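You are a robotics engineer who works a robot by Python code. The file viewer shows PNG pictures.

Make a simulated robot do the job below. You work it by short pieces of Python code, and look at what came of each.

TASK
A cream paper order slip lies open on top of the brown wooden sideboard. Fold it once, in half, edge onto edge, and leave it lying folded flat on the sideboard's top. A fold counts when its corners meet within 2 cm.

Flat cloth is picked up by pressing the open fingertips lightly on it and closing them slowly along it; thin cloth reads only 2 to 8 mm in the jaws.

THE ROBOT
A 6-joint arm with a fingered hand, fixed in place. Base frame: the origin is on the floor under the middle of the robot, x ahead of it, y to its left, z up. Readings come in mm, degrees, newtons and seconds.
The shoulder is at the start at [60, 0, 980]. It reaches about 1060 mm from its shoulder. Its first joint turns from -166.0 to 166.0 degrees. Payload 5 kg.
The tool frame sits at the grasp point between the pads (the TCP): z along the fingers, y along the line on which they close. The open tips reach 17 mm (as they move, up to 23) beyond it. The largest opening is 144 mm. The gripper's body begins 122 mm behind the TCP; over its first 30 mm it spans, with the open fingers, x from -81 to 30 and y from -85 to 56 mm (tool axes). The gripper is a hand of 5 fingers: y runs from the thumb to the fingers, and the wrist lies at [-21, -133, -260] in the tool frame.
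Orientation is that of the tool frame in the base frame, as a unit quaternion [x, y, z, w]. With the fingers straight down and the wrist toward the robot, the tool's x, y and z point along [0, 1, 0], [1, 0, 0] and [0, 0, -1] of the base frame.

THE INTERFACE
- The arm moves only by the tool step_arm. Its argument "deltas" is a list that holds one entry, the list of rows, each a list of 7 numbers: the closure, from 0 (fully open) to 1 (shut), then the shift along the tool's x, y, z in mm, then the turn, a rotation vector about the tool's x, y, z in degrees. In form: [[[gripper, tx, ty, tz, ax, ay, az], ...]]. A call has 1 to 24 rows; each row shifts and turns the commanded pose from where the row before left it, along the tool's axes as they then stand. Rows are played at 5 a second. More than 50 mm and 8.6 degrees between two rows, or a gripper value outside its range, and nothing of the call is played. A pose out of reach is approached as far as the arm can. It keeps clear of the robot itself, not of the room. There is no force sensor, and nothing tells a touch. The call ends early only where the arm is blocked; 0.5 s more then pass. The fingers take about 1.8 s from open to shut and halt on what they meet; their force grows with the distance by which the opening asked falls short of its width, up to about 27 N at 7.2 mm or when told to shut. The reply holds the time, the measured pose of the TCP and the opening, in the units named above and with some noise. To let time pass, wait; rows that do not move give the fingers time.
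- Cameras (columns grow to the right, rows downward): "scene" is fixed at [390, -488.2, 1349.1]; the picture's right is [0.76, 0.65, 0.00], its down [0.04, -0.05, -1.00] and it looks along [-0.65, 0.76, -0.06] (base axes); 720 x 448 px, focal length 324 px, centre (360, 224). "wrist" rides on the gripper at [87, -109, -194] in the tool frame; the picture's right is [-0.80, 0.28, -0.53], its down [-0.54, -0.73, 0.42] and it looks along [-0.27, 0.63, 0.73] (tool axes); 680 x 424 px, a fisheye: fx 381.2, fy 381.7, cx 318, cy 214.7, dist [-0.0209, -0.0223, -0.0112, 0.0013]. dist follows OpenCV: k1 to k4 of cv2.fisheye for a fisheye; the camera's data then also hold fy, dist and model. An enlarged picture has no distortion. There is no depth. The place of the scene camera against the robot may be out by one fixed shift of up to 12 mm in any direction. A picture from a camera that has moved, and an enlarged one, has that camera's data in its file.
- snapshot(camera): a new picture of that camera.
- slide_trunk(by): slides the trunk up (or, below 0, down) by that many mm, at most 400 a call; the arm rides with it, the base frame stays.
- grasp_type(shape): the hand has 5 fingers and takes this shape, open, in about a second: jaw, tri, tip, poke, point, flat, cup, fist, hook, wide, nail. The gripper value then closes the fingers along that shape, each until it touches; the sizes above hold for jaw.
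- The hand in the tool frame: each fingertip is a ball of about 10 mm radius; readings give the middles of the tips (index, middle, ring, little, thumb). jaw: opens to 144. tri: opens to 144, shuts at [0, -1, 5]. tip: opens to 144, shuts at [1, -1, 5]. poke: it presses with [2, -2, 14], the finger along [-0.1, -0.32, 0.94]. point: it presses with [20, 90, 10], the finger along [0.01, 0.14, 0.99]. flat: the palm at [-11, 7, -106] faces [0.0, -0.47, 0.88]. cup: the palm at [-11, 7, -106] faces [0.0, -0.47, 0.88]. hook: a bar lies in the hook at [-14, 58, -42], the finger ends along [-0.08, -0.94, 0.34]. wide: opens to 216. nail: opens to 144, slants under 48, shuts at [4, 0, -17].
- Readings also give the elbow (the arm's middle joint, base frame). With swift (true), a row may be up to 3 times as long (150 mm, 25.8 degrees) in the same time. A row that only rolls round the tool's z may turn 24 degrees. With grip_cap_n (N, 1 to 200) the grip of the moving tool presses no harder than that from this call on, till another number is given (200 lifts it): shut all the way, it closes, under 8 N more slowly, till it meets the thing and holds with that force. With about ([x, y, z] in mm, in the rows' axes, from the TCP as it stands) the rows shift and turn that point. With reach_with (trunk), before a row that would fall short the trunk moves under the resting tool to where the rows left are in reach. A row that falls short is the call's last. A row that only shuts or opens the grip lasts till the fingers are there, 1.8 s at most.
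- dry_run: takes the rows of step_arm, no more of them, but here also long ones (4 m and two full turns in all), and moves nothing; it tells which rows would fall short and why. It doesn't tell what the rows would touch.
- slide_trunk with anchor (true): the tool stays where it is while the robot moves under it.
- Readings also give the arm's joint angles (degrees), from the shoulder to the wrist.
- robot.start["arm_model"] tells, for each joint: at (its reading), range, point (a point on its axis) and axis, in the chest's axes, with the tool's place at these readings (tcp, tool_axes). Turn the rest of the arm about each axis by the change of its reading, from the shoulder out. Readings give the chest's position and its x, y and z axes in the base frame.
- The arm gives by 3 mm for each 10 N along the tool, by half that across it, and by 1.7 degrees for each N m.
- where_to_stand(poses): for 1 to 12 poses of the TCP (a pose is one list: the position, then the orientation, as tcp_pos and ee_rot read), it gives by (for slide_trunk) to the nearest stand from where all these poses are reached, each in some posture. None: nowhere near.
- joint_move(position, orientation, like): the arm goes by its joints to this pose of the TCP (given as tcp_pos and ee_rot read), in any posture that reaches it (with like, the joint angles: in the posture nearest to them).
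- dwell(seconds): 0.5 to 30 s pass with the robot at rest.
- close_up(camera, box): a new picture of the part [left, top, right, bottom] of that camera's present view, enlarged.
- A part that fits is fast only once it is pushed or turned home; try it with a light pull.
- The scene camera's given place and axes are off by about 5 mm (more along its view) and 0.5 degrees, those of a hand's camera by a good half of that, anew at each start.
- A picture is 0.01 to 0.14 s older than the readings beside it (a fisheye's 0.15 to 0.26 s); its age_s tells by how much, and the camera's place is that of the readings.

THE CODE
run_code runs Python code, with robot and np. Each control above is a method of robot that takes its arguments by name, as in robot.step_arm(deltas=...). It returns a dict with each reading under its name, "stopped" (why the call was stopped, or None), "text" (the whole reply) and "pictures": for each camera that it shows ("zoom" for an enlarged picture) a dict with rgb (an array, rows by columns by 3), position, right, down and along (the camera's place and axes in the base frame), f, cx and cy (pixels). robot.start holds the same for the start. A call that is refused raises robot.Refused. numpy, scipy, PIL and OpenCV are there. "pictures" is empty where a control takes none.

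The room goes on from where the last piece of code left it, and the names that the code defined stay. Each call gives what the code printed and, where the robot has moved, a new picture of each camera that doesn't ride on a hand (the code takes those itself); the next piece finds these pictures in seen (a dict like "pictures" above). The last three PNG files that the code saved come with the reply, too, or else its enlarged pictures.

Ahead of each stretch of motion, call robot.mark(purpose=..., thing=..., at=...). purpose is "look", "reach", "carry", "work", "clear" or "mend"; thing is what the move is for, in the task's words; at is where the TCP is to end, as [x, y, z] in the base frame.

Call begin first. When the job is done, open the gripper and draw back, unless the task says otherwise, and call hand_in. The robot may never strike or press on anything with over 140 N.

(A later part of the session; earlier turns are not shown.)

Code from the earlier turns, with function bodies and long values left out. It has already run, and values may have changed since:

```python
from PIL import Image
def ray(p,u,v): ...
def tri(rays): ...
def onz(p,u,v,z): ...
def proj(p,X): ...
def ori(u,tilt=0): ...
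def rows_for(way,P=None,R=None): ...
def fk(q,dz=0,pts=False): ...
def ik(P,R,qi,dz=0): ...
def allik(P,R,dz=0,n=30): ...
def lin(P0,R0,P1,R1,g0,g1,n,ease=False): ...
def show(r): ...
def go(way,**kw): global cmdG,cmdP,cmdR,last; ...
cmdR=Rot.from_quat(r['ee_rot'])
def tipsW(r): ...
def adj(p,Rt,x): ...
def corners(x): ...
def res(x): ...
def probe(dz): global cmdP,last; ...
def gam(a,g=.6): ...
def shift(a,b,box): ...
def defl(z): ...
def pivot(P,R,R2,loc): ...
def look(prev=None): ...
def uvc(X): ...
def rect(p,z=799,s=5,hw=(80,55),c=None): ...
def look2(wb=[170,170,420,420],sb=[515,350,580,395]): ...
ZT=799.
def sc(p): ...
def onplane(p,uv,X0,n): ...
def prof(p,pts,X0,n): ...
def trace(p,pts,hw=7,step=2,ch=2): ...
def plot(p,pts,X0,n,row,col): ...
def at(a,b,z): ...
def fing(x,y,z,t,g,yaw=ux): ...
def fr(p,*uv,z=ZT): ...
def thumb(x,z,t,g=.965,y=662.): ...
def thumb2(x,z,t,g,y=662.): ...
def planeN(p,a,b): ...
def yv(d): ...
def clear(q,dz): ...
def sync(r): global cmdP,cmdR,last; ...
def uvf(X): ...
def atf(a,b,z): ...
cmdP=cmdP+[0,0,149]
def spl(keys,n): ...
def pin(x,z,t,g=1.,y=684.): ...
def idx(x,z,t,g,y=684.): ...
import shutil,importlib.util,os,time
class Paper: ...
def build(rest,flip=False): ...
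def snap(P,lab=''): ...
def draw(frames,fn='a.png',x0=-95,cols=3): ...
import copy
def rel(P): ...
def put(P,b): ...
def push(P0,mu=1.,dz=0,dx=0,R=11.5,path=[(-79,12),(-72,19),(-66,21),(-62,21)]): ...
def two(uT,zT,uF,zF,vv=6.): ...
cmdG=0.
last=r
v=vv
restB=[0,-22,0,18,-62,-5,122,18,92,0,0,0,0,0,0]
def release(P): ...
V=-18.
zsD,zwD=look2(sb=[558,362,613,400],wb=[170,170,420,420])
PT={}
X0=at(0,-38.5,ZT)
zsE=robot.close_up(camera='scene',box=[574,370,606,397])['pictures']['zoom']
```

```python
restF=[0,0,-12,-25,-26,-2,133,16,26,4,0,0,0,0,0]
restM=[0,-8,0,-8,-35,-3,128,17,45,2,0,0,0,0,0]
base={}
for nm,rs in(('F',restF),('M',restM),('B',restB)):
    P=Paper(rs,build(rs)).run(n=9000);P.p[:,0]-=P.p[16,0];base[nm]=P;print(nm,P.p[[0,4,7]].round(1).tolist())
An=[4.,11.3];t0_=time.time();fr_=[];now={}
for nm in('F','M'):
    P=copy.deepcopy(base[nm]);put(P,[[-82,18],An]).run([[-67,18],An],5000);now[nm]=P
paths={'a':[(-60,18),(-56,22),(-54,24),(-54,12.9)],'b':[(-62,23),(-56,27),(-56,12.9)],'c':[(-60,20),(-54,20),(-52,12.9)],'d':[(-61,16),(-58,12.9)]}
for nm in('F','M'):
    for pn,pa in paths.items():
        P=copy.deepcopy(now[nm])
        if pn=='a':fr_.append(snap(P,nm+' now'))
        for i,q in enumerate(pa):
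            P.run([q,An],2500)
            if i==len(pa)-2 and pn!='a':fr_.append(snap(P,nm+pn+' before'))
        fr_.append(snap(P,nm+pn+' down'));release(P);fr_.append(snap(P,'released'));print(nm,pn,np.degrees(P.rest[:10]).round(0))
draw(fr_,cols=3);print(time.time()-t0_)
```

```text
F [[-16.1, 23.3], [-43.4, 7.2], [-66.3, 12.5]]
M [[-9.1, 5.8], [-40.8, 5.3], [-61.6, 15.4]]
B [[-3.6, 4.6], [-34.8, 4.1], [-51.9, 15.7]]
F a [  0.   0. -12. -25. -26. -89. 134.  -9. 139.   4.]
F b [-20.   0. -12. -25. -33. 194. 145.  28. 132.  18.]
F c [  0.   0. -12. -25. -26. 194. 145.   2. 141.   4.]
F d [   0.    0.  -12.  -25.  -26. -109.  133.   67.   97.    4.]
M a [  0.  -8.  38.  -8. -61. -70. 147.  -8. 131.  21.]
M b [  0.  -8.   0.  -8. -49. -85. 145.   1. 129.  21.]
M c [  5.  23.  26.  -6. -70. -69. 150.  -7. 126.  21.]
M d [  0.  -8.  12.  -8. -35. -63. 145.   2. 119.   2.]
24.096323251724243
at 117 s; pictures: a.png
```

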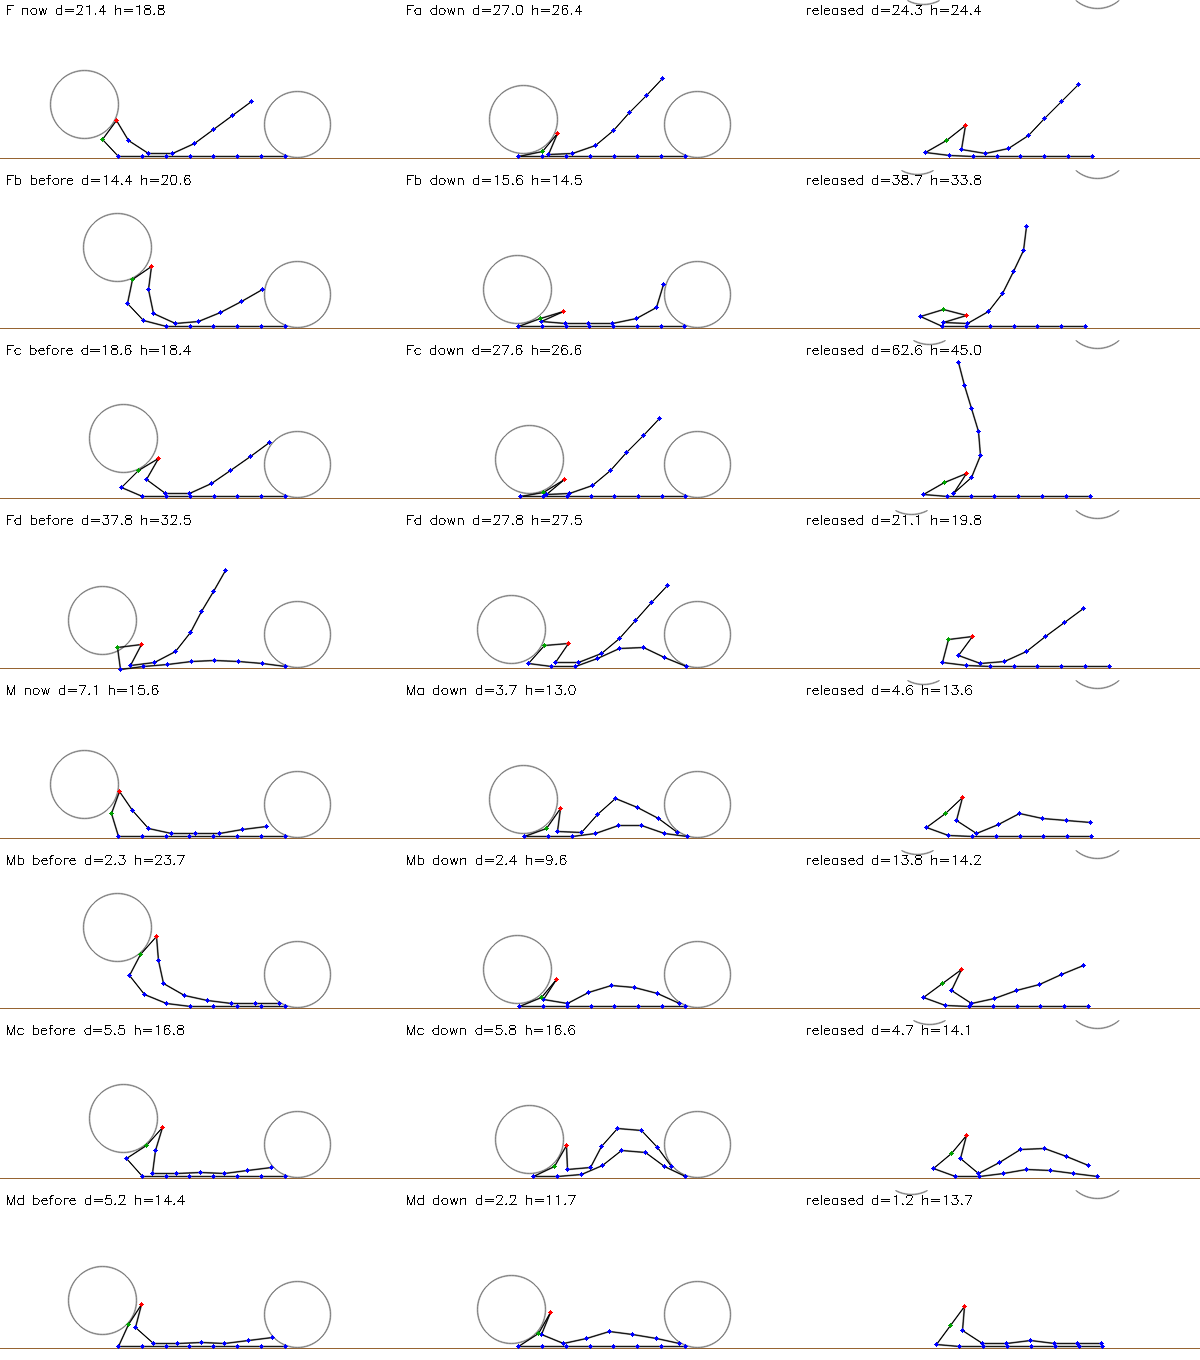

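```python
t0_=time.time();fr_=[]
for nm in('F','M','B'):
    for phi,ve in((45,(-58,8)),(45,(-55,7)),(60,(-58,7)),(60,(-55,5))):
        P=copy.deepcopy(base[nm]);P.p[:,0]-=P.p[16,0];An=[4.3,11.3];c=P.p[7].copy();o=12*np.array([-np.cos(np.radians(phi)),np.sin(np.radians(phi))])
        put(P,[c+o*1.05,An]);mid=np.array([max(c[0],ve[0]-1),14.])
        P.run([mid+o,An],2200);P.run([np.array(ve)+o,An],2500);f1=snap(P,'%s %d %s'%(nm,phi,ve));release(P);fr_+= [f1,snap(P,'released')];print(nm,phi,ve,np.degrees(P.rest[:10]).round(0))
draw(fr_,cols=4);print(time.time()-t0_)
```

```text
F 45 (-58, 8) [  0.   0. -12. -25. -26.  -2. 116.  92.  26.   4.]
F 45 (-55, 7) [  0.   0. -12. -25. -26.  -2.  82. 109.  26.   4.]
F 60 (-58, 7) [  0.   0. -12. -25. -26.  -2. 115.  96.  26.   4.]
F 60 (-55, 5) [  0.   0. -12. -25. -26.  -2.  77. 122.  26.   4.]
M 45 (-58, 8) [  0.  -8.   0.  -8. -35. -21. 128.  91.  39.   2.]
M 45 (-55, 7) [  0.  -8.   0.  -8. -35. -42. 120. 100.  41.   2.]
M 60 (-58, 7) [  0.  -8.   0.  -8. -35. -21. 126.  98.  31.   2.]
M 60 (-55, 5) [  0.  -8.   2.  -8. -35. -40.  77. 120.  38.   2.]
B 45 (-58, 8) [  0. -22.   0.  18. -62. -32. 111.  96.  50.   0.]
B 45 (-55, 7) [  0. -22.   0.  18. -62. -58. 101. 105.  46.   0.]
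B 60 (-58, 7) [  0. -22.   0.  18. -62. -29. 105. 105.  39.   0.]
B 60 (-55, 5) [  0. -22.   0.  18. -62. -53.  81. 120.  32.   0.]
30.50736904144287
at 117 s; pictures: a.png
```

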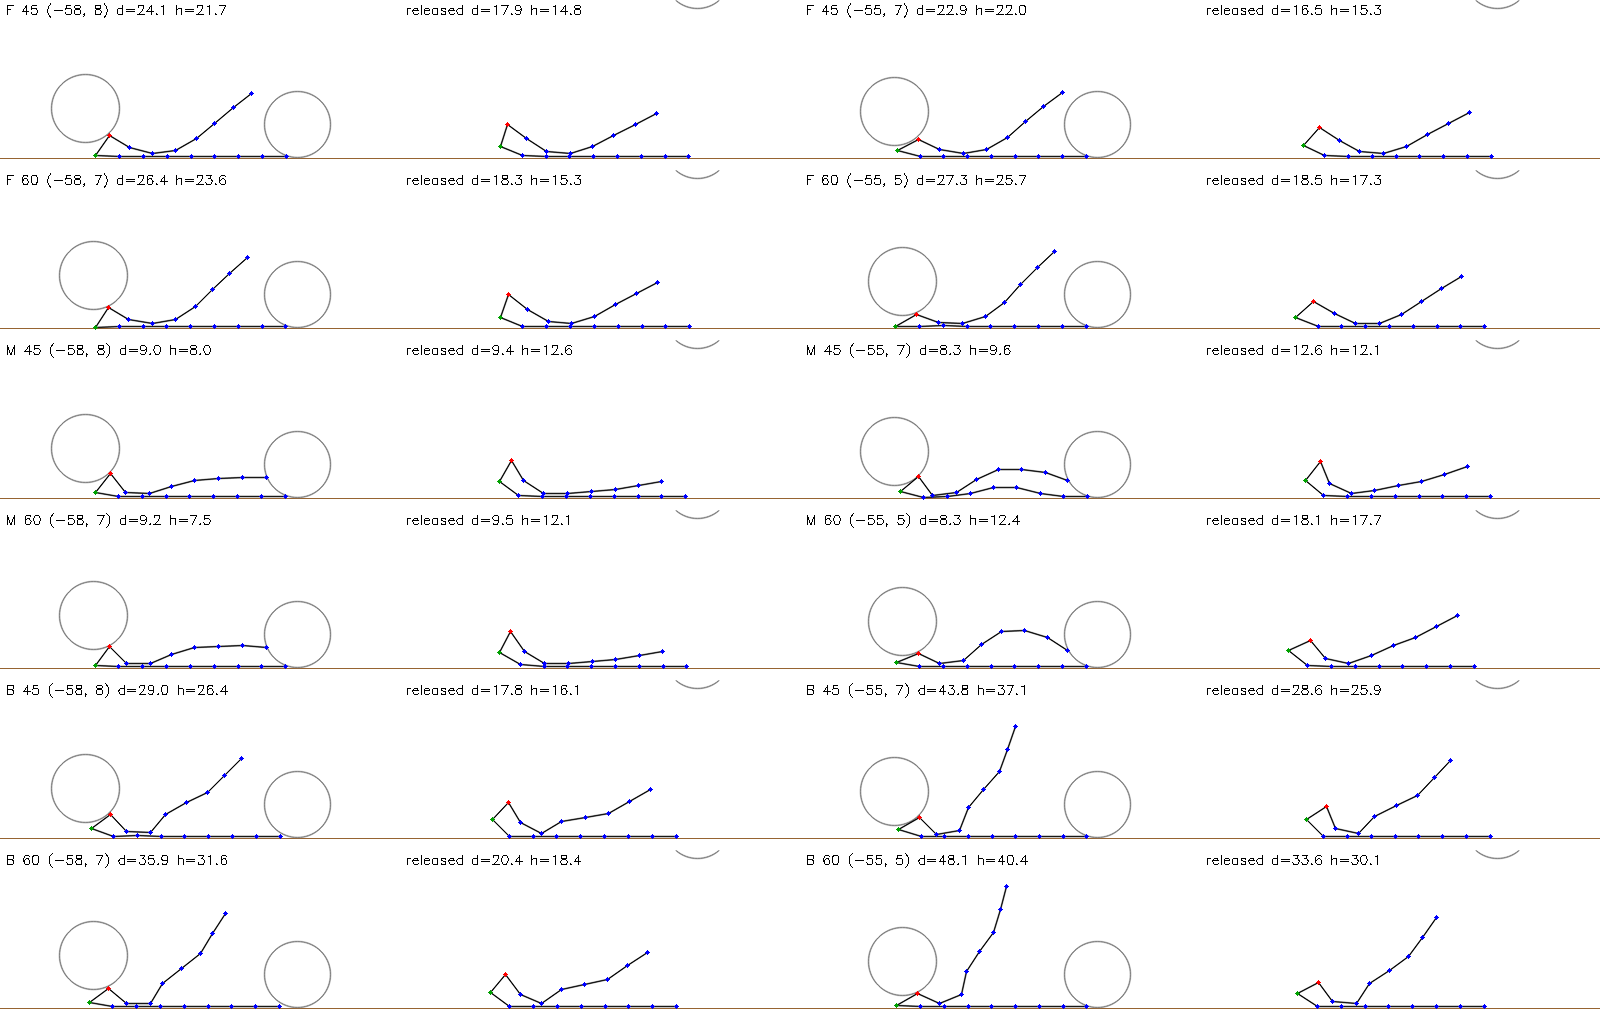

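```python
go([two(ut,zt,6,809.3,V) for ut,zt in((-66,818),(-71,821),(-74.5,826))],grip_cap_n=3)
zsD,zwD=look2(sb=[558,362,613,400],wb=[170,170,420,420]);print([(uvc(t).tolist(),t[2].round(1)) for t in tipsW(last)])
```

```text
{'t': 118.5, 'stopped': None, 'tcp_pos': [291.9, 672.4, 824.7], 'ee_rot': [0.635, 0.767, -0.066, -0.057], 'finger_gap': 62.5, 'fingertips': [[9.3, 40.7, 6.0], [-15.4, 42.0, 5.3], [-39.7, 41.8, 0.1], [-60.0, 43.6, -16.9], [0.3, -42.0, 4.0]], 'joint angles': [-76.6, 51.8, 0.0, 76.2, -49.5, 53.2, 75.6]}
tips world [[328.5, 688.9, 811.8], [334.5, 664.8, 812.1], [339.7, 641.1, 817.2], [348.2, 622.0, 833.5], [250.5, 664.8, 828.1]]
err pos [ 0.8 -0.7  1.9] rot [ 0.26 -0.27 -0.09]
[([6.3, -9.5], np.float64(811.8)), ([7.7, -34.2], np.float64(812.1)), ([8.4, -58.6], np.float64(817.2)), ([13.1, -78.9], np.float64(833.5)), ([-74.8, -18.5], np.float64(828.1))]
at 119 s; pictures: scene, a.png, b.png
```

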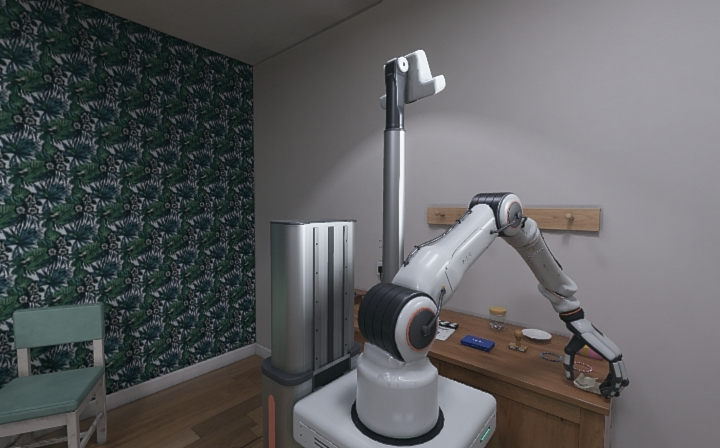

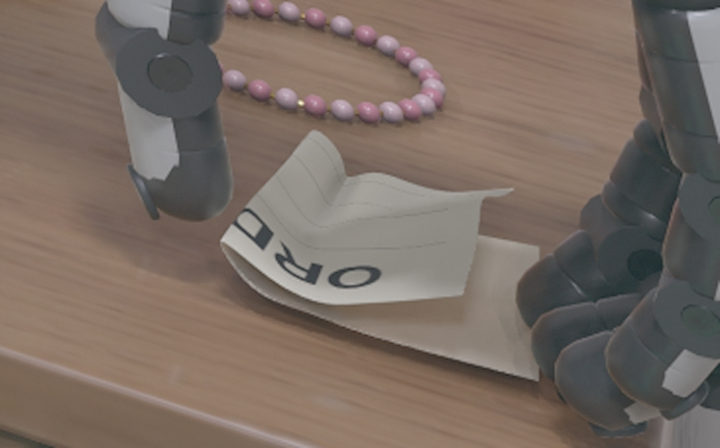

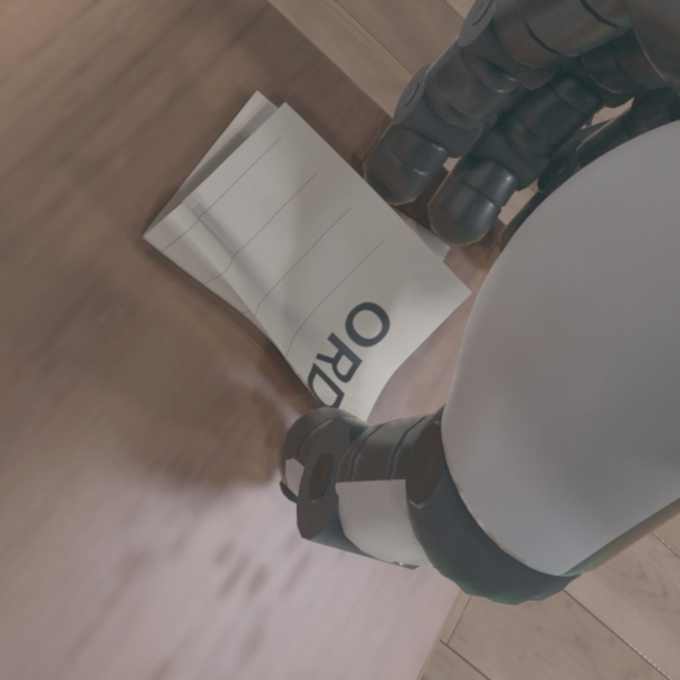

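```python
PT={}
for nm,a_,b_ in(('Lb',(257,90),(539,248)),('Lf',(449,249),(539,380)),('Sb',(286,102),(513,188)),('Sf',(471,292),(464,295)),('cb',(183,204),(315,130))):
    X,e=tri([ray(zwD,*a_),ray(sc(zsD),*b_)]);print(nm,uvc(X),round(X[2]-ZT,1),np.round(e,1));PT[nm]=X
for nm,a_,b_ in(('D',(305,378),(247,208)),):
    X,e=tri([ray(zwD,*a_),ray(sc(zsD),*b_)]);print(nm,uvc(X),round(X[2]-ZT,1),np.round(e,1))
print([ (uvc(x).tolist(),round(x[2]-ZT,1)) for x in [onplane(sc(zsD),(220,241),at(0,vv_,ZT),v) for vv_ in(-30,-35,-40)]])
X,e=tri([ray(zwD,322,447),ray(sc(zsD),190,180)]);print('thumb by pictures',uvc(X),round(X[2]-ZT,1),e)
print([proj(sc(zsD),t).round(0) for t in tipsW(last)[[0,1,4]]],proj(zwD,tipsW(last)[4]))
```

```text
Lb [ 5.3 36.7] 4.0 [0.4 0.4]
Lf [ -4.5 -38.5] 4.9 [0.1 0.1]
Sb [-1.5 30.4] 21.2 [0.4 0.4]
Sf [-20.4 -41.3] 23.3 [0.1 0.1]
cb [-42.   40.5] 21.5 [1.6 1.6]
D [-62.2  -8.7] 18.2 [0.1 0.1]
[([-69.5, -30.0], np.float64(17.8)), ([-70.0, -35.0], np.float64(20.1)), ([-70.4, -40.0], np.float64(22.5))]
thumb by pictures [-75.7 -17.2] 26.1 [np.float64(0.2844650129185264), np.float64(0.2844650129184277)]
[array([576., 303.]), array([599., 353.]), array([194., 172.])] [333.35908164 444.74044683]
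at 119 s; pictures: none, as the robot has not moved
```

```python
go([two(ut,zt,6,809.5,V) for ut,zt in((-70.4,827),(-65,825.5),(-61.5,822),(-61.5,822))],grip_cap_n=3)
zsD,zwD=look2(sb=[568,366,613,399],wb=[170,170,420,420]);print([(uvc(t).tolist(),t[2].round(1)) for t in tipsW(last)])
```

```text
{'t': 119.9, 'stopped': None, 'tcp_pos': [297.6, 673.9, 822.5], 'ee_rot': [0.635, 0.769, -0.055, -0.051], 'finger_gap': 51.9, 'fingertips': [[8.6, 34.6, 4.4], [-15.6, 37.2, 5.8], [-38.4, 31.6, 0.0], [-61.4, 34.7, -16.7], [1.4, -34.3, 4.3]], 'joint angles': [-76.6, 52.0, 0.0, 76.5, -51.4, 52.5, 77.4]}
tips world [[328.9, 688.8, 813.1], [335.8, 665.4, 811.1], [335.5, 642.1, 817.5], [345.3, 620.4, 833.3], [263.4, 668.8, 823.4]]
err pos [ 0.3 -0.4  1.6] rot [ 0.53 -0.14  0.03]
[([6.7, -9.7], np.float64(813.1)), ([9.1, -33.9], np.float64(811.1)), ([4.4, -56.8], np.float64(817.5)), ([10.0, -79.9], np.float64(833.3)), ([-61.4, -17.1], np.float64(823.4))]
at 120 s; pictures: scene, a.png, b.png
```

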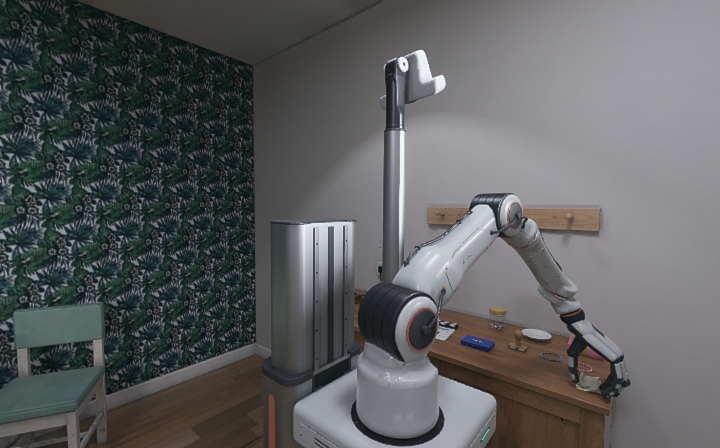

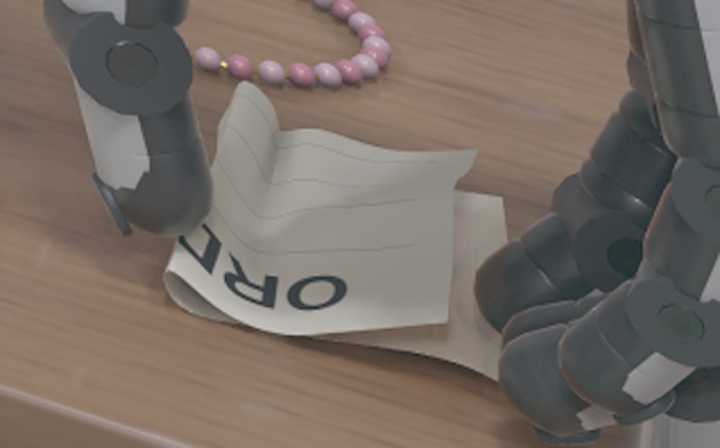

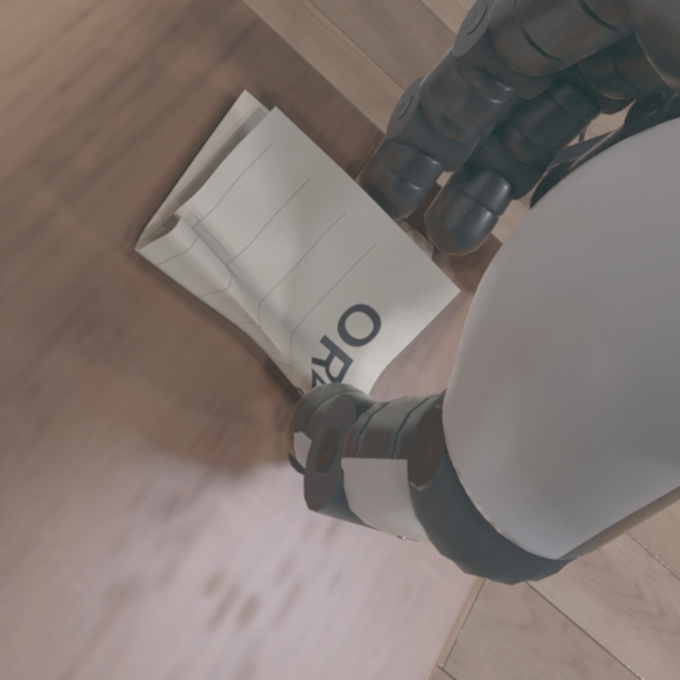

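```python
PT={}
for nm,a_,b_ in(('Lb',(245,89),(502,196)),('Sb',(276,107),(477,149)),('Sf',(460,291),(448,323)),('cb',(175,212),(243,81))):
    X,e=tri([ray(zwD,*a_),ray(sc(zsD),*b_)]);print(nm,uvc(X),round(X[2]-ZT,1),np.round(e,1));PT[nm]=X
X,e=tri([ray(zwD,333,422),ray(sc(zsD),166,188)]);print('thumb by pictures',uvc(X),round(X[2]-ZT,1),e)
X0=at(0,-39,ZT)
print('short front');prof(sc(zsD),[(166,272),(180,279),(200,298),(230,319),(260,330),(300,335),(380,330),(448,323)],X0,v)
print('long front');prof(sc(zsD),[(166,272),(165,288),(178,305),(205,318),(240,325),(330,340),(400,350),(450,362),(498,381)],X0,v)
zsE=robot.close_up(camera='scene',box=[572,376,592,394])['pictures']['zoom'];Image.fromarray(gam(zsE['rgb'],.8)).save('a.png')
```

```text
Lb [ 6.2 40.3] 10.7 [0.3 0.3]
Sb [ 0.1 32.3] 23.8 [0.2 0.2]
Sf [-13.5 -40.4] 16.5 [0.2 0.2]
cb [-40.9  41.2] 24.9 [2.3 2.3]
thumb by pictures [-62.5 -18.1] 22.0 [np.float64(0.17195426824199256), np.float64(0.17195426824189974)]
short front
   (166, 272) [-63.6 -39. ] 12.9 s 0
   (180, 279) [-61. -39.] 12.0 s 2.7
   (200, 298) [-57.2 -39. ] 8.8 s 7.6
   (230, 319) [-51.7 -39. ] 5.7 s 14.0
   (260, 330) [-46.3 -39. ] 4.8 s 19.5
   (300, 335) [-39.2 -39. ] 5.7 s 26.7
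   (380, 330) [-25.2 -39. ] 10.9 s 41.6
   (448, 323) [-13.5 -39. ] 15.8 s 54.2
long front
   (166, 272) [-63.6 -39. ] 12.9 s 0
   (165, 288) [-63.6 -39. ] 9.2 s 3.6
   (178, 305) [-61.2 -39. ] 6.1 s 7.6
   (205, 318) [-56.2 -39. ] 4.6 s 12.8
   (240, 325) [-49.9 -39. ] 4.8 s 19.1
   (330, 340) [-33.9 -39. ] 6.1 s 35.2
   (400, 350) [-21.6 -39. ] 7.5 s 47.5
   (450, 362) [-12.9 -39. ] 7.4 s 56.2
   (498, 381) [ -4.5 -39. ] 5.7 s 64.8
at 120 s; pictures: a.png
```

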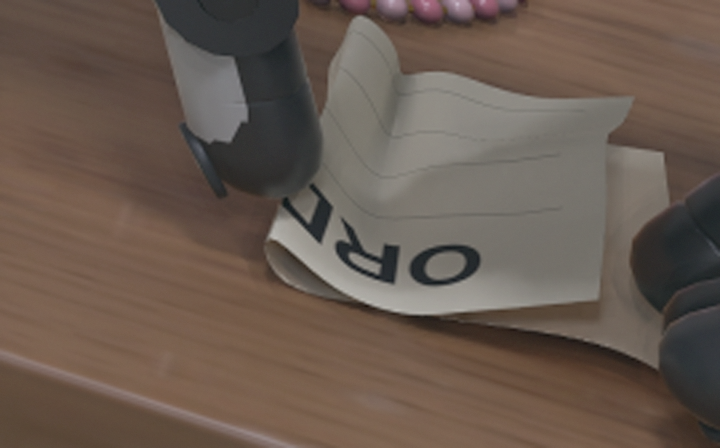

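```python
import inspect
print(cmdP,cmdG,cmdR.as_quat())
print({k:v for k,v in last.items() if k not in('text','pictures')})
A,B=look2(sb=[558,362,613,400],wb=[170,170,420,420])
```

```text
[297.30105409 674.27524639 820.90629573] 0.6653789247417622 [ 0.63532055  0.76840915 -0.05927406 -0.04900778]
{'stopped': None, 't': 119.9, 'tcp_pos': [297.6, 673.9, 822.5], 'ee_rot': [0.635, 0.769, -0.055, -0.051], 'finger_gap': 51.9, 'shape': 'jaw', 'fingertips': [[8.6, 34.6, 4.4], [-15.6, 37.2, 5.8], [-38.4, 31.6, 0.0], [-61.4, 34.7, -16.7], [1.4, -34.3, 4.3]], 'joint angles': [-76.6, 52.0, 0.0, 76.5, -51.4, 52.5, 77.4], 'elbow': [131.7, 294.8, 1327.9], "joints allow a turn about the tool's z of": [50.0, -40.0], 'trunk travel left (down, up)': [-549.0, 41.0], 'chest position': [-0.4, 3.9, 1138.1], 'chest axes': [[1.0, -0.0001, -0.0001], [0.0001, 1.0, -0.0023], [0.0001, 0.0023, 1.0]]}
at 120 s; pictures: a.png, b.png
```

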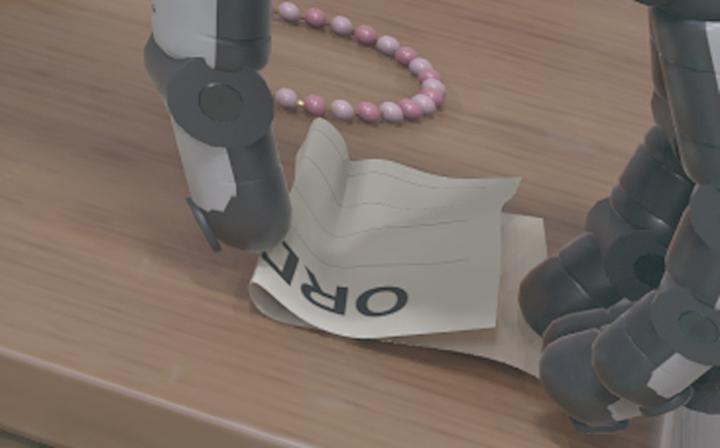

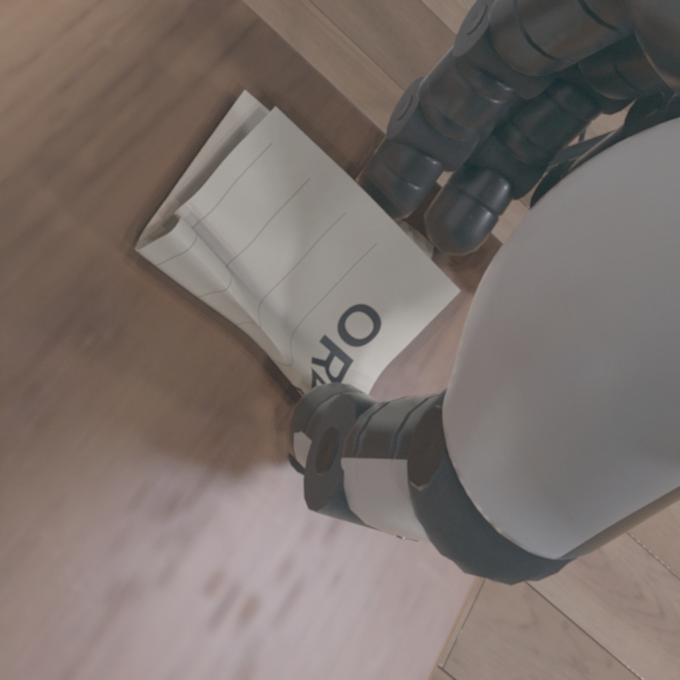

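```python
P,R,g=two(-61.5,817.5,6,809.5,V)
robot.mark(purpose='work',thing='fold of the order slip',at=[float(x) for x in P])
r=go(lin(cmdP,cmdR,P,R,cmdG,g,3)+[(P,R,g)])
T=tipsW(r)
for t in T: print(uvc(t),t[2].round(1))
A,B=look2(sb=[558,362,613,400],wb=[170,170,420,420])
```

```text
{'t': 121.0, 'stopped': None, 'tcp_pos': [297.2, 672.5, 819.2], 'ee_rot': [0.635, 0.771, -0.031, -0.029], 'finger_gap': 48.4, 'fingertips': [[8.9, 32.5, 4.7], [-15.3, 33.8, 5.2], [-39.7, 29.2, 0.3], [-60.8, 32.1, -16.8], [1.8, -31.6, 3.4]], 'joint angles': [-78.0, 51.7, 0.0, 78.5, -57.5, 52.1, 84.0]}
tips world [[326.9, 687.4, 811.8], [332.7, 663.9, 811.1], [333.3, 639.1, 816.2], [341.6, 619.1, 832.9], [265.7, 668.2, 818.5]]
err pos [ 0.2 -1.7  0.5] rot [ 0.34 -0.15  0.2 ]
[  4.5 -10.7] 811.8
[  5.8 -34.9] 811.1
[  1.7 -59.3] 816.2
[  6.1 -80.5] 832.9
[-59.3 -18. ] 818.5
at 121 s; pictures: scene, a.png, b.png
```

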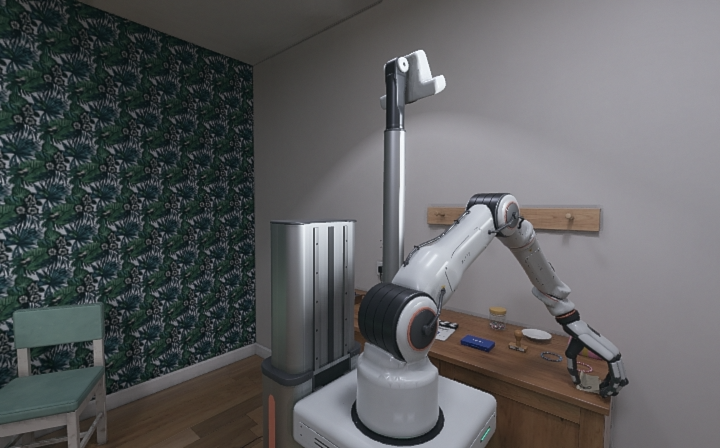

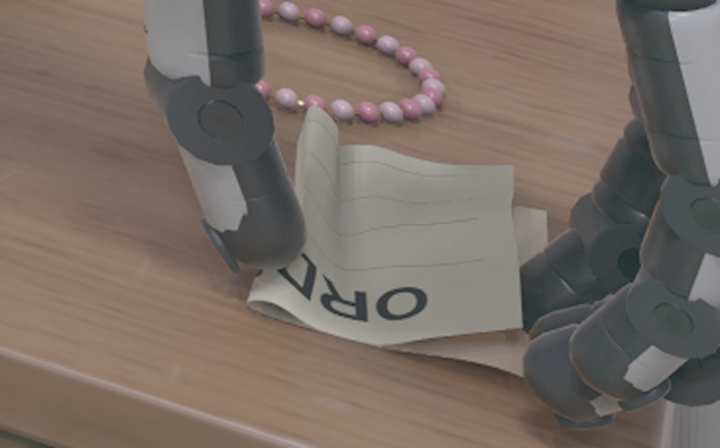

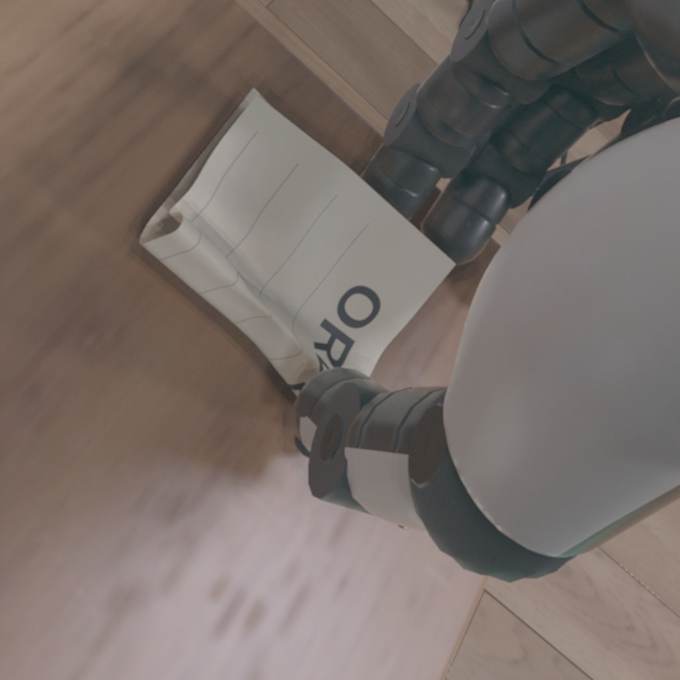

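```python
def T3(name,a,b):
    X,e=tri([ray(sc(A),*a),ray(B,*b)]);print(name,uvc(X),round(X[2]-ZT,1),np.round(e,1));return X
sf=T3('short front',(521,329),(455,264))
sbk=T3('short back',(513,167),(252,88))
lb=T3('long back',(546,210),(258,91))
vb=T3('vertex back',(300,150),(140,242))
cb=T3('crest back',(318,108),(170,211))
prof(sc(A),[(521,329),(450,336),(383,345),(340,336),(300,316),(275,303),(249,302),(258,312),(300,328),(383,347),(450,358),(524,375)],sf,v)
a=robot.close_up(camera='scene',box=[573,381,605,399])['pictures']['zoom'];Image.fromarray(gam(a['rgb'])).save('c.png')
```

```text
short front [ -8.2 -36.7] 15.8 [0.1 0.1]
short back [-0.5 39.5] 22.9 [0.4 0.4]
long back [ 5.8 36.6] 14.2 [0.3 0.3]
vertex back [-47.   43.1] 13.3 [0.5 0.5]
crest back [-42.7  42.1] 26.5 [0.3 0.3]
   (521, 329) [ -8.1 -36.7] 15.9 s 0
   (450, 336) [-22.2 -36.7] 10.0 s 15.2
   (383, 345) [-35.6 -36.7] 3.8 s 30.0
   (340, 336) [-44.4 -36.7] 3.6 s 38.8
   (300, 316) [-52.8 -36.7] 6.3 s 47.6
   (275, 303) [-58.1 -36.7] 8.2 s 53.2
   (249, 302) [-63.5 -36.7] 6.9 s 58.8
   (258, 312) [-61.5 -36.7] 4.8 s 61.6
   (300, 328) [-52.7 -36.7] 3.2 s 70.6
   (383, 347) [-35.5 -36.7] 3.3 s 87.8
   (450, 358) [-22.  -36.7] 4.5 s 101.4
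   (524, 375) [ -7.1 -36.7] 4.5 s 116.2
at 121 s; pictures: c.png
```

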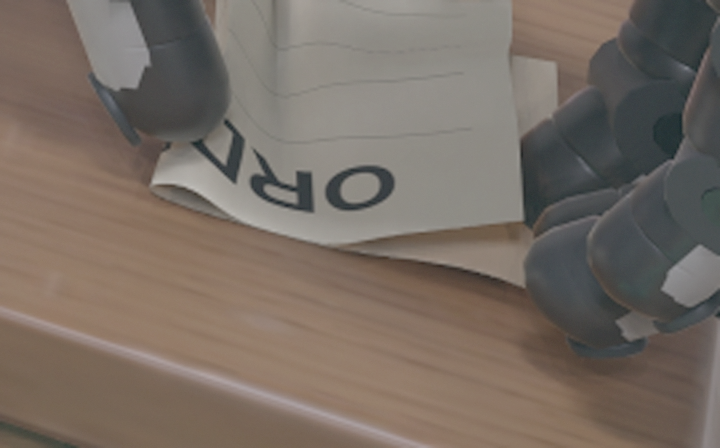

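```python
P,R,g=two(-62.0,812.5,6,809.5,V)
robot.mark(purpose='work',thing='fold of the order slip',at=[float(x) for x in P])
r=go(lin(cmdP,cmdR,P,R,cmdG,g,3)+[(P,R,g)])
T=tipsW(r)
for t in T: print(uvc(t),t[2].round(1))
A,B=look2(sb=[558,362,613,400],wb=[170,170,420,420])
```

```text
{'t': 122.0, 'stopped': None, 'tcp_pos': [295.4, 674.1, 818.0], 'ee_rot': [0.636, 0.772, -0.003, -0.006], 'finger_gap': 48.4, 'fingertips': [[8.9, 32.5, 4.7], [-15.3, 33.8, 5.2], [-39.7, 29.2, 0.3], [-60.8, 32.1, -16.8], [1.8, -31.6, 3.4]], 'joint angles': [-79.7, 51.9, 0.0, 80.1, -64.5, 52.7, 91.0]}
tips world [[325.5, 689.1, 813.0], [331.4, 665.6, 812.3], [331.7, 640.7, 817.1], [338.8, 620.5, 834.1], [264.0, 669.8, 815.0]]
err pos [-0.9  0.   1.8] rot [ 0.33 -0.08  0.2 ]
[ 3.4 -8.8] 813.0
[  4.8 -33. ] 812.3
[  0.4 -57.4] 817.1
[  3.5 -78.6] 834.1
[-60.6 -16.1] 815.0
at 122 s; pictures: scene, a.png, b.png
```

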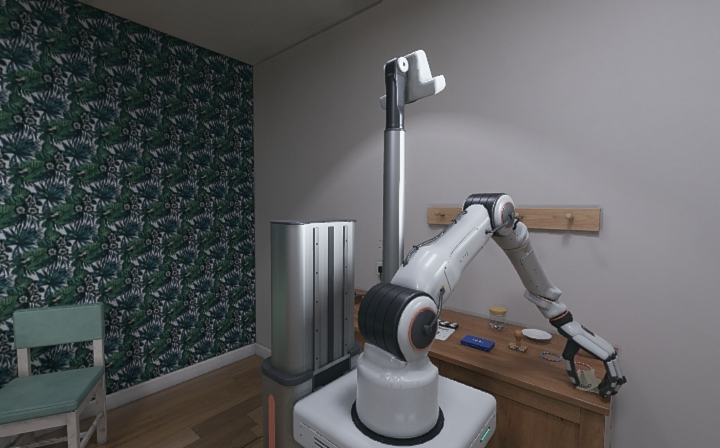

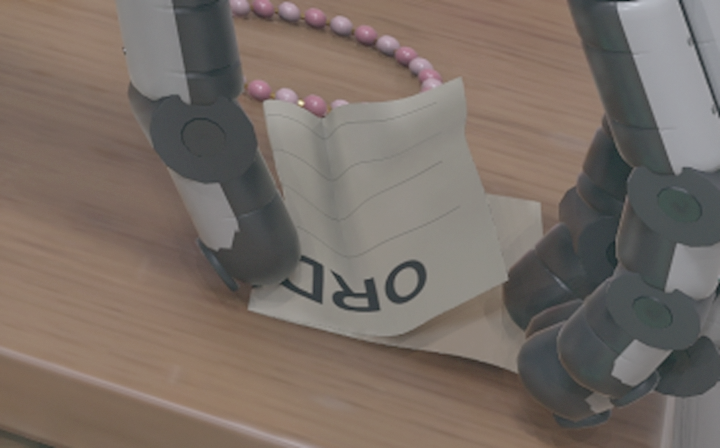

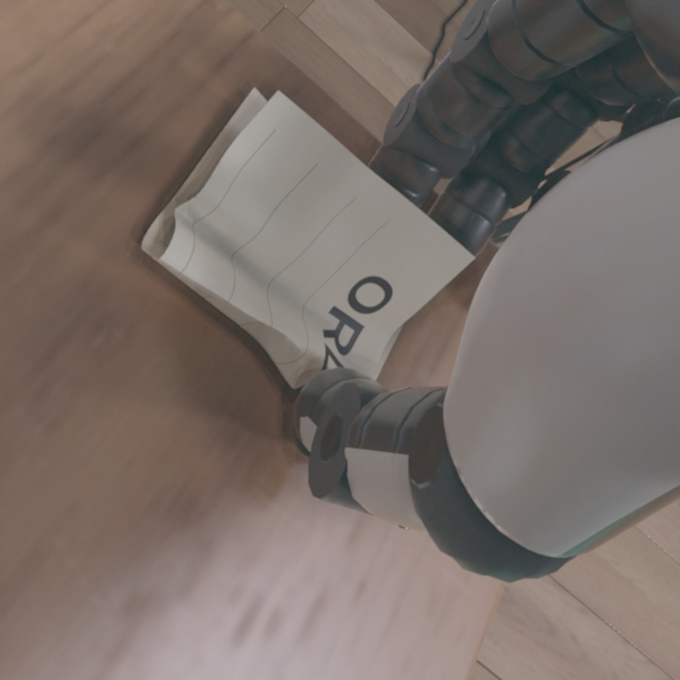

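```python
sf=T3('short front',(507,279),(475,256))
sbk=T3('short back',(461,79),(278,90))
lb=T3('long back',(541,202),(255,87))
cb=T3('crest back',(266,100),(176,207))
print('front');prof(sc(A),[(507,279),(450,309),(400,333),(370,337),(330,332),(290,320),(249,309),(300,325),(383,345),(450,356),(518,373)],sf,v)
print('back (scene)');prof(sc(A),[(461,79),(420,96),(380,102),(345,105),(323,117),(295,106),(266,100)],cb,v)
print('back (wrist)');prof(B,[(278,90),(250,124),(225,155),(205,185),(176,207),(172,240),(160,255),(141,247),(160,205),(200,155),(255,87)],at(0,41,0),v)
a=robot.close_up(camera='wrist',box=[205,190,300,285])['pictures']['zoom'];Image.fromarray(gam(a['rgb'])).save('c.png')
print(B['position'],uvc(B['position']),uvc(sc(A)['position']))
```

```text
short front [-10.7 -34.4] 26.8 [0.4 0.4]
short back [-12.6  37.8] 44.2 [0.3 0.3]
long back [ 5.4 39.2] 15.1 [0.1 0.1]
crest back [-49.6  42.8] 27.9 [5.5 5.5]
front
   (507, 279) [-11.  -34.4] 26.6 s 0
   (450, 309) [-22.1 -34.4] 15.8 s 15.5
   (400, 333) [-32.  -34.4] 6.8 s 28.8
   (370, 337) [-38.  -34.4] 4.0 s 35.5
   (330, 332) [-46.3 -34.4] 2.9 s 43.8
   (290, 320) [-54.6 -34.4] 3.6 s 52.2
   (249, 309) [-63.2 -34.4] 4.0 s 60.8
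   (300, 325) [-52.5 -34.4] 2.9 s 71.6
   (383, 345) [-35.3 -34.4] 2.7 s 88.8
   (450, 356) [-21.7 -34.4] 3.9 s 102.4
   (518, 373) [ -8.  -34.4] 3.6 s 116.1
back (scene)
   (461, 79) [-12.2  42.8] 41.9 s 0
   (420, 96) [-20.9  42.8] 35.1 s 11.0
   (380, 102) [-29.4  42.8] 31.2 s 20.4
   (345, 105) [-37.   42.8] 28.4 s 28.5
   (323, 117) [-41.7  42.8] 23.9 s 35.0
   (295, 106) [-48.   42.8] 25.3 s 41.4
   (266, 100) [-54.5  42.8] 25.3 s 47.9
back (wrist)
   (278, 90) [-26.8  41. ] 64.2 s 0
   (250, 124) [-30.  41.] 52.5 s 12.1
   (225, 155) [-33.5  41. ] 41.8 s 23.4
   (205, 185) [-39.9  41. ] 37.0 s 31.4
   (176, 207) [-34.7  41. ] 9.9 s 59.0
   (172, 240) [-53.7  41. ] 33.8 s 89.6
   (160, 255) [-55.7  41. ] 28.6 s 95.2
   (141, 247) [-38.  41.] -14.1 s 141.4
   (160, 205) [-18.2  41. ] -27.3 s 165.2
   (200, 155) [-11.7  41. ] -1.9 s 191.4
   (255, 87) [-4.5 41. ] 29.3 s 223.4
[ 175.5  735.  1011.7] [-135.3   64.5] [ -164.1 -1166.4]
at 122 s; pictures: c.png
```

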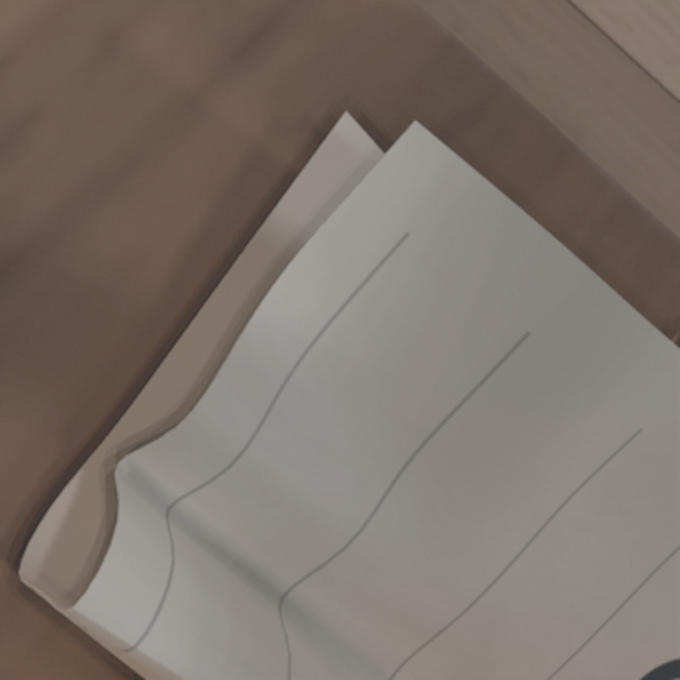

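```python
V=4
W=[two(-62,817,6.5,813,-18),two(-62,825,9,819,-17.5),two(-61.5,832,12,824,-13),two(-61,835,13,825,-4),two(-60.5,835,13,824,V)]
robot.mark(purpose='work',thing='fold of the order slip',at=[float(x) for x in W[-1][0]])
r=go(W+[W[-1]])
T=tipsW(r)
for t in T: print(uvc(t),t[2].round(1))
A,B=look2(sb=[558,362,613,400],wb=[170,170,420,420])
```

```text
{'t': 123.5, 'stopped': None, 'tcp_pos': [298.1, 696.5, 835.2], 'ee_rot': [0.636, 0.769, -0.047, -0.04], 'finger_gap': 53.2, 'fingertips': [[8.8, 37.4, 5.9], [-15.2, 36.9, 4.4], [-38.2, 38.4, -0.5], [-60.9, 40.4, -17.0], [0.3, -37.3, 3.3]], 'joint angles': [-77.7, 54.3, 0.0, 70.5, -52.8, 57.0, 75.4]}
tips world [[332.2, 712.0, 824.8], [336.4, 688.4, 826.3], [342.8, 666.1, 830.9], [351.0, 644.6, 847.0], [261.3, 689.8, 836.5]]
err pos [ 1.2 -0.1  0.5] rot [ 0.08  0.12 -0.02]
[14.3 12.5] 824.8
[ 14.  -11.5] 826.3
[ 16.  -34.5] 830.9
[ 20.1 -57.3] 847.0
[-59.5   4. ] 836.5
at 124 s; pictures: scene, a.png, b.png
```

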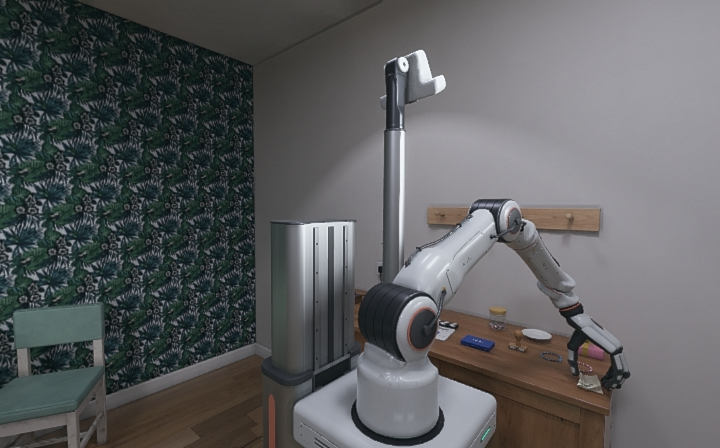

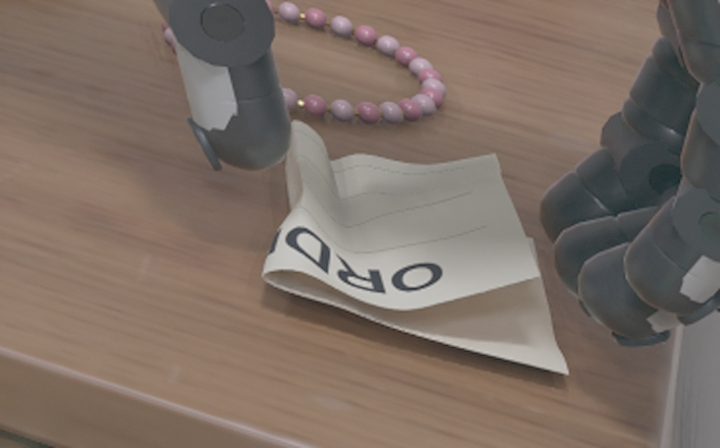

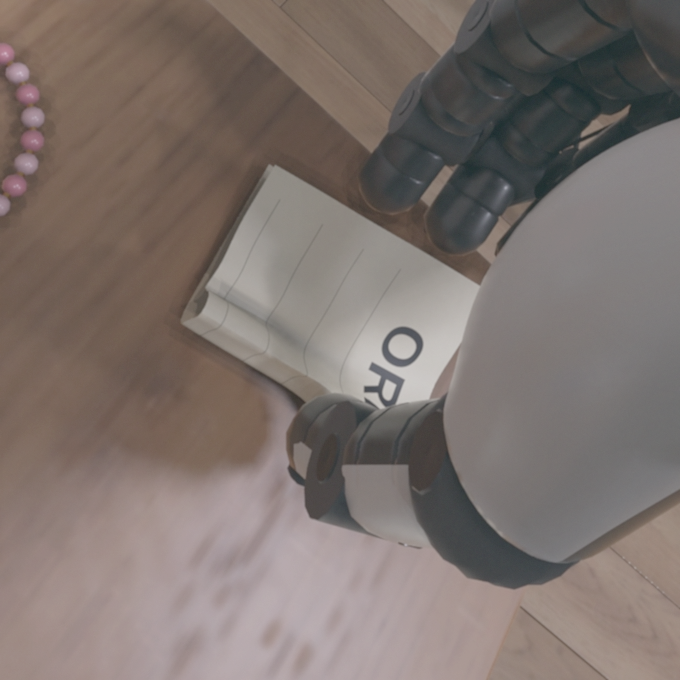

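```python
sbk=T3('short back',(496,154),(274,165))
lb=T3('long back',(533,238),(268,166))
cb=T3('crest back',(297,120),(195,318))
lf=onz(sc(A),567,374,ZT+2);print('long front',uvc(lf))
for vv in(-35,-38):
  print('front',vv);prof(sc(A),[(537,277),(490,291),(450,303),(400,309),(360,297),(320,279),(290,270),(263,272),(268,284),(320,302),(400,331),(480,352),(567,374)],at(0,vv,0),v)
print('back (scene)');prof(sc(A),[(496,154),(440,164),(400,162),(360,154),(330,160),(315,132),(297,120),(287,150),(287,190)],at(0,41,0),v)
a=robot.close_up(camera='wrist',box=[225,220,320,315])['pictures']['zoom'];Image.fromarray(gam(a['rgb'])).save('c.png')
a=robot.close_up(camera='scene',box=[574,369,607,396])['pictures']['zoom'];Image.fromarray(gam(a['rgb'])).save('d.png')
```

```text
short back [-3.7 46.7] 22.0 [0.1 0.1]
long back [ 4.5 44.3] 2.6 [0.3 0.3]
crest back [-48.6  45.7] 20.0 [1.5 1.5]
long front [  2.9 -25.8]
front -35
   (537, 277) [ -5.2 -35. ] 29.0 s 0
   (490, 291) [-14.4 -35. ] 22.8 s 11.0
   (450, 303) [-22.2 -35. ] 17.6 s 20.5
   (400, 309) [-32.2 -35. ] 13.2 s 31.4
   (360, 297) [-40.5 -35. ] 13.9 s 39.7
   (320, 279) [-48.8 -35. ] 16.2 s 48.4
   (290, 270) [-55.1 -35. ] 16.7 s 54.6
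   (263, 272) [-60.7 -35. ] 14.6 s 60.6
   (268, 284) [-59.5 -35. ] 11.8 s 63.6
   (320, 302) [-48.6 -35. ] 10.3 s 74.7
   (400, 331) [-32.1 -35. ] 7.6 s 91.5
   (480, 352) [-15.8 -35. ] 6.9 s 107.7
   (567, 374) [  1.5 -35. ] 6.4 s 125.1
front -38
   (537, 277) [ -5.6 -38. ] 30.4 s 0
   (490, 291) [-14.8 -38. ] 24.2 s 11.0
   (450, 303) [-22.6 -38. ] 19.0 s 20.4
   (400, 309) [-32.6 -38. ] 14.6 s 31.3
   (360, 297) [-40.8 -38. ] 15.3 s 39.6
   (320, 279) [-49.1 -38. ] 17.6 s 48.2
   (290, 270) [-55.4 -38. ] 18.1 s 54.5
   (263, 272) [-61. -38.] 16.1 s 60.5
   (268, 284) [-59.8 -38. ] 13.3 s 63.5
   (320, 302) [-48.9 -38. ] 11.7 s 74.5
   (400, 331) [-32.4 -38. ] 9.0 s 91.2
   (480, 352) [-16.2 -38. ] 8.3 s 107.4
   (567, 374) [  1.1 -38. ] 7.9 s 124.7
back (scene)
   (496, 154) [-4.3 41. ] 24.5 s 0
   (440, 164) [-16.1  41. ] 18.7 s 13.2
   (400, 162) [-24.8  41. ] 16.9 s 22.0
   (360, 154) [-33.5  41. ] 16.8 s 30.7
   (330, 160) [-40.  41.] 13.4 s 38.0
   (315, 132) [-43.5  41. ] 20.2 s 45.7
   (297, 120) [-47.6  41. ] 22.4 s 50.3
   (287, 150) [-49.5  41. ] 13.6 s 59.3
   (287, 190) [-49.2  41. ] 2.7 s 70.3
at 124 s; pictures: c.png, d.png
```

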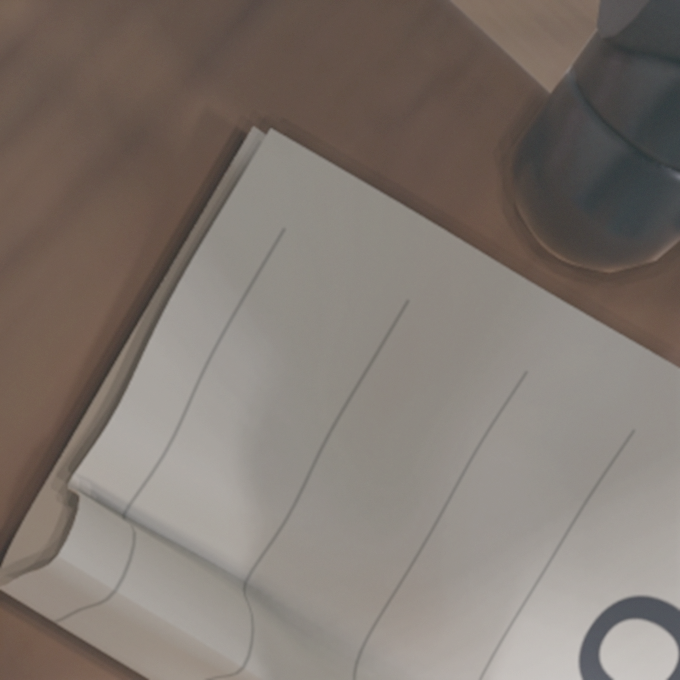

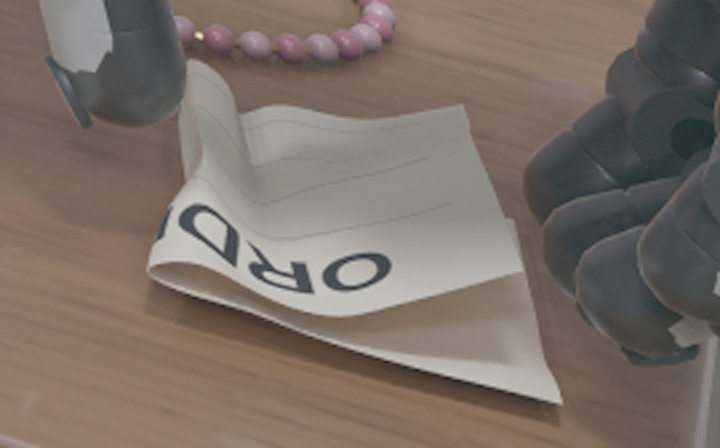

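```python
V=13
W=[two(-56,833,12,819,10),two(-54,829,9.5,813,V),two(-54,825,9,810.5,V),two(-54.5,821,9,810,V),two(-55,818.5,9,810,V)]
robot.mark(purpose='work',thing='fold of the order slip',at=[float(x) for x in W[-1][0]])
r=go(W+[W[-1]])
T=tipsW(r)
for t in T: print(uvc(t),t[2].round(1))
A,B=look2(sb=[558,362,613,400],wb=[170,170,420,420])
```

```text
{'t': 125.8, 'stopped': None, 'tcp_pos': [296.1, 703.6, 818.7], 'ee_rot': [0.637, 0.769, -0.037, -0.034], 'finger_gap': 43.1, 'fingertips': [[7.4, 30.2, 4.9], [-16.0, 32.3, 5.7], [-38.8, 27.7, -0.7], [-60.9, 29.4, -16.6], [-0.1, -30.9, 2.9]], 'joint angles': [-78.4, 56.6, 0.0, 69.0, -54.7, 56.6, 78.0]}
tips world [[323.8, 716.4, 810.8], [330.1, 693.8, 809.7], [330.5, 670.6, 816.4], [337.8, 649.4, 832.0], [265.6, 697.7, 818.9]]
err pos [ 0.2 -2.  -0.7] rot [ 0.3   0.02 -0.12]
[ 6.8 18.4] 810.8
[ 8.8 -5. ] 809.7
[  4.8 -27.8] 816.4
[  8.1 -50. ] 832.0
[-53.8  11. ] 818.9
at 126 s; pictures: scene, a.png, b.png
```

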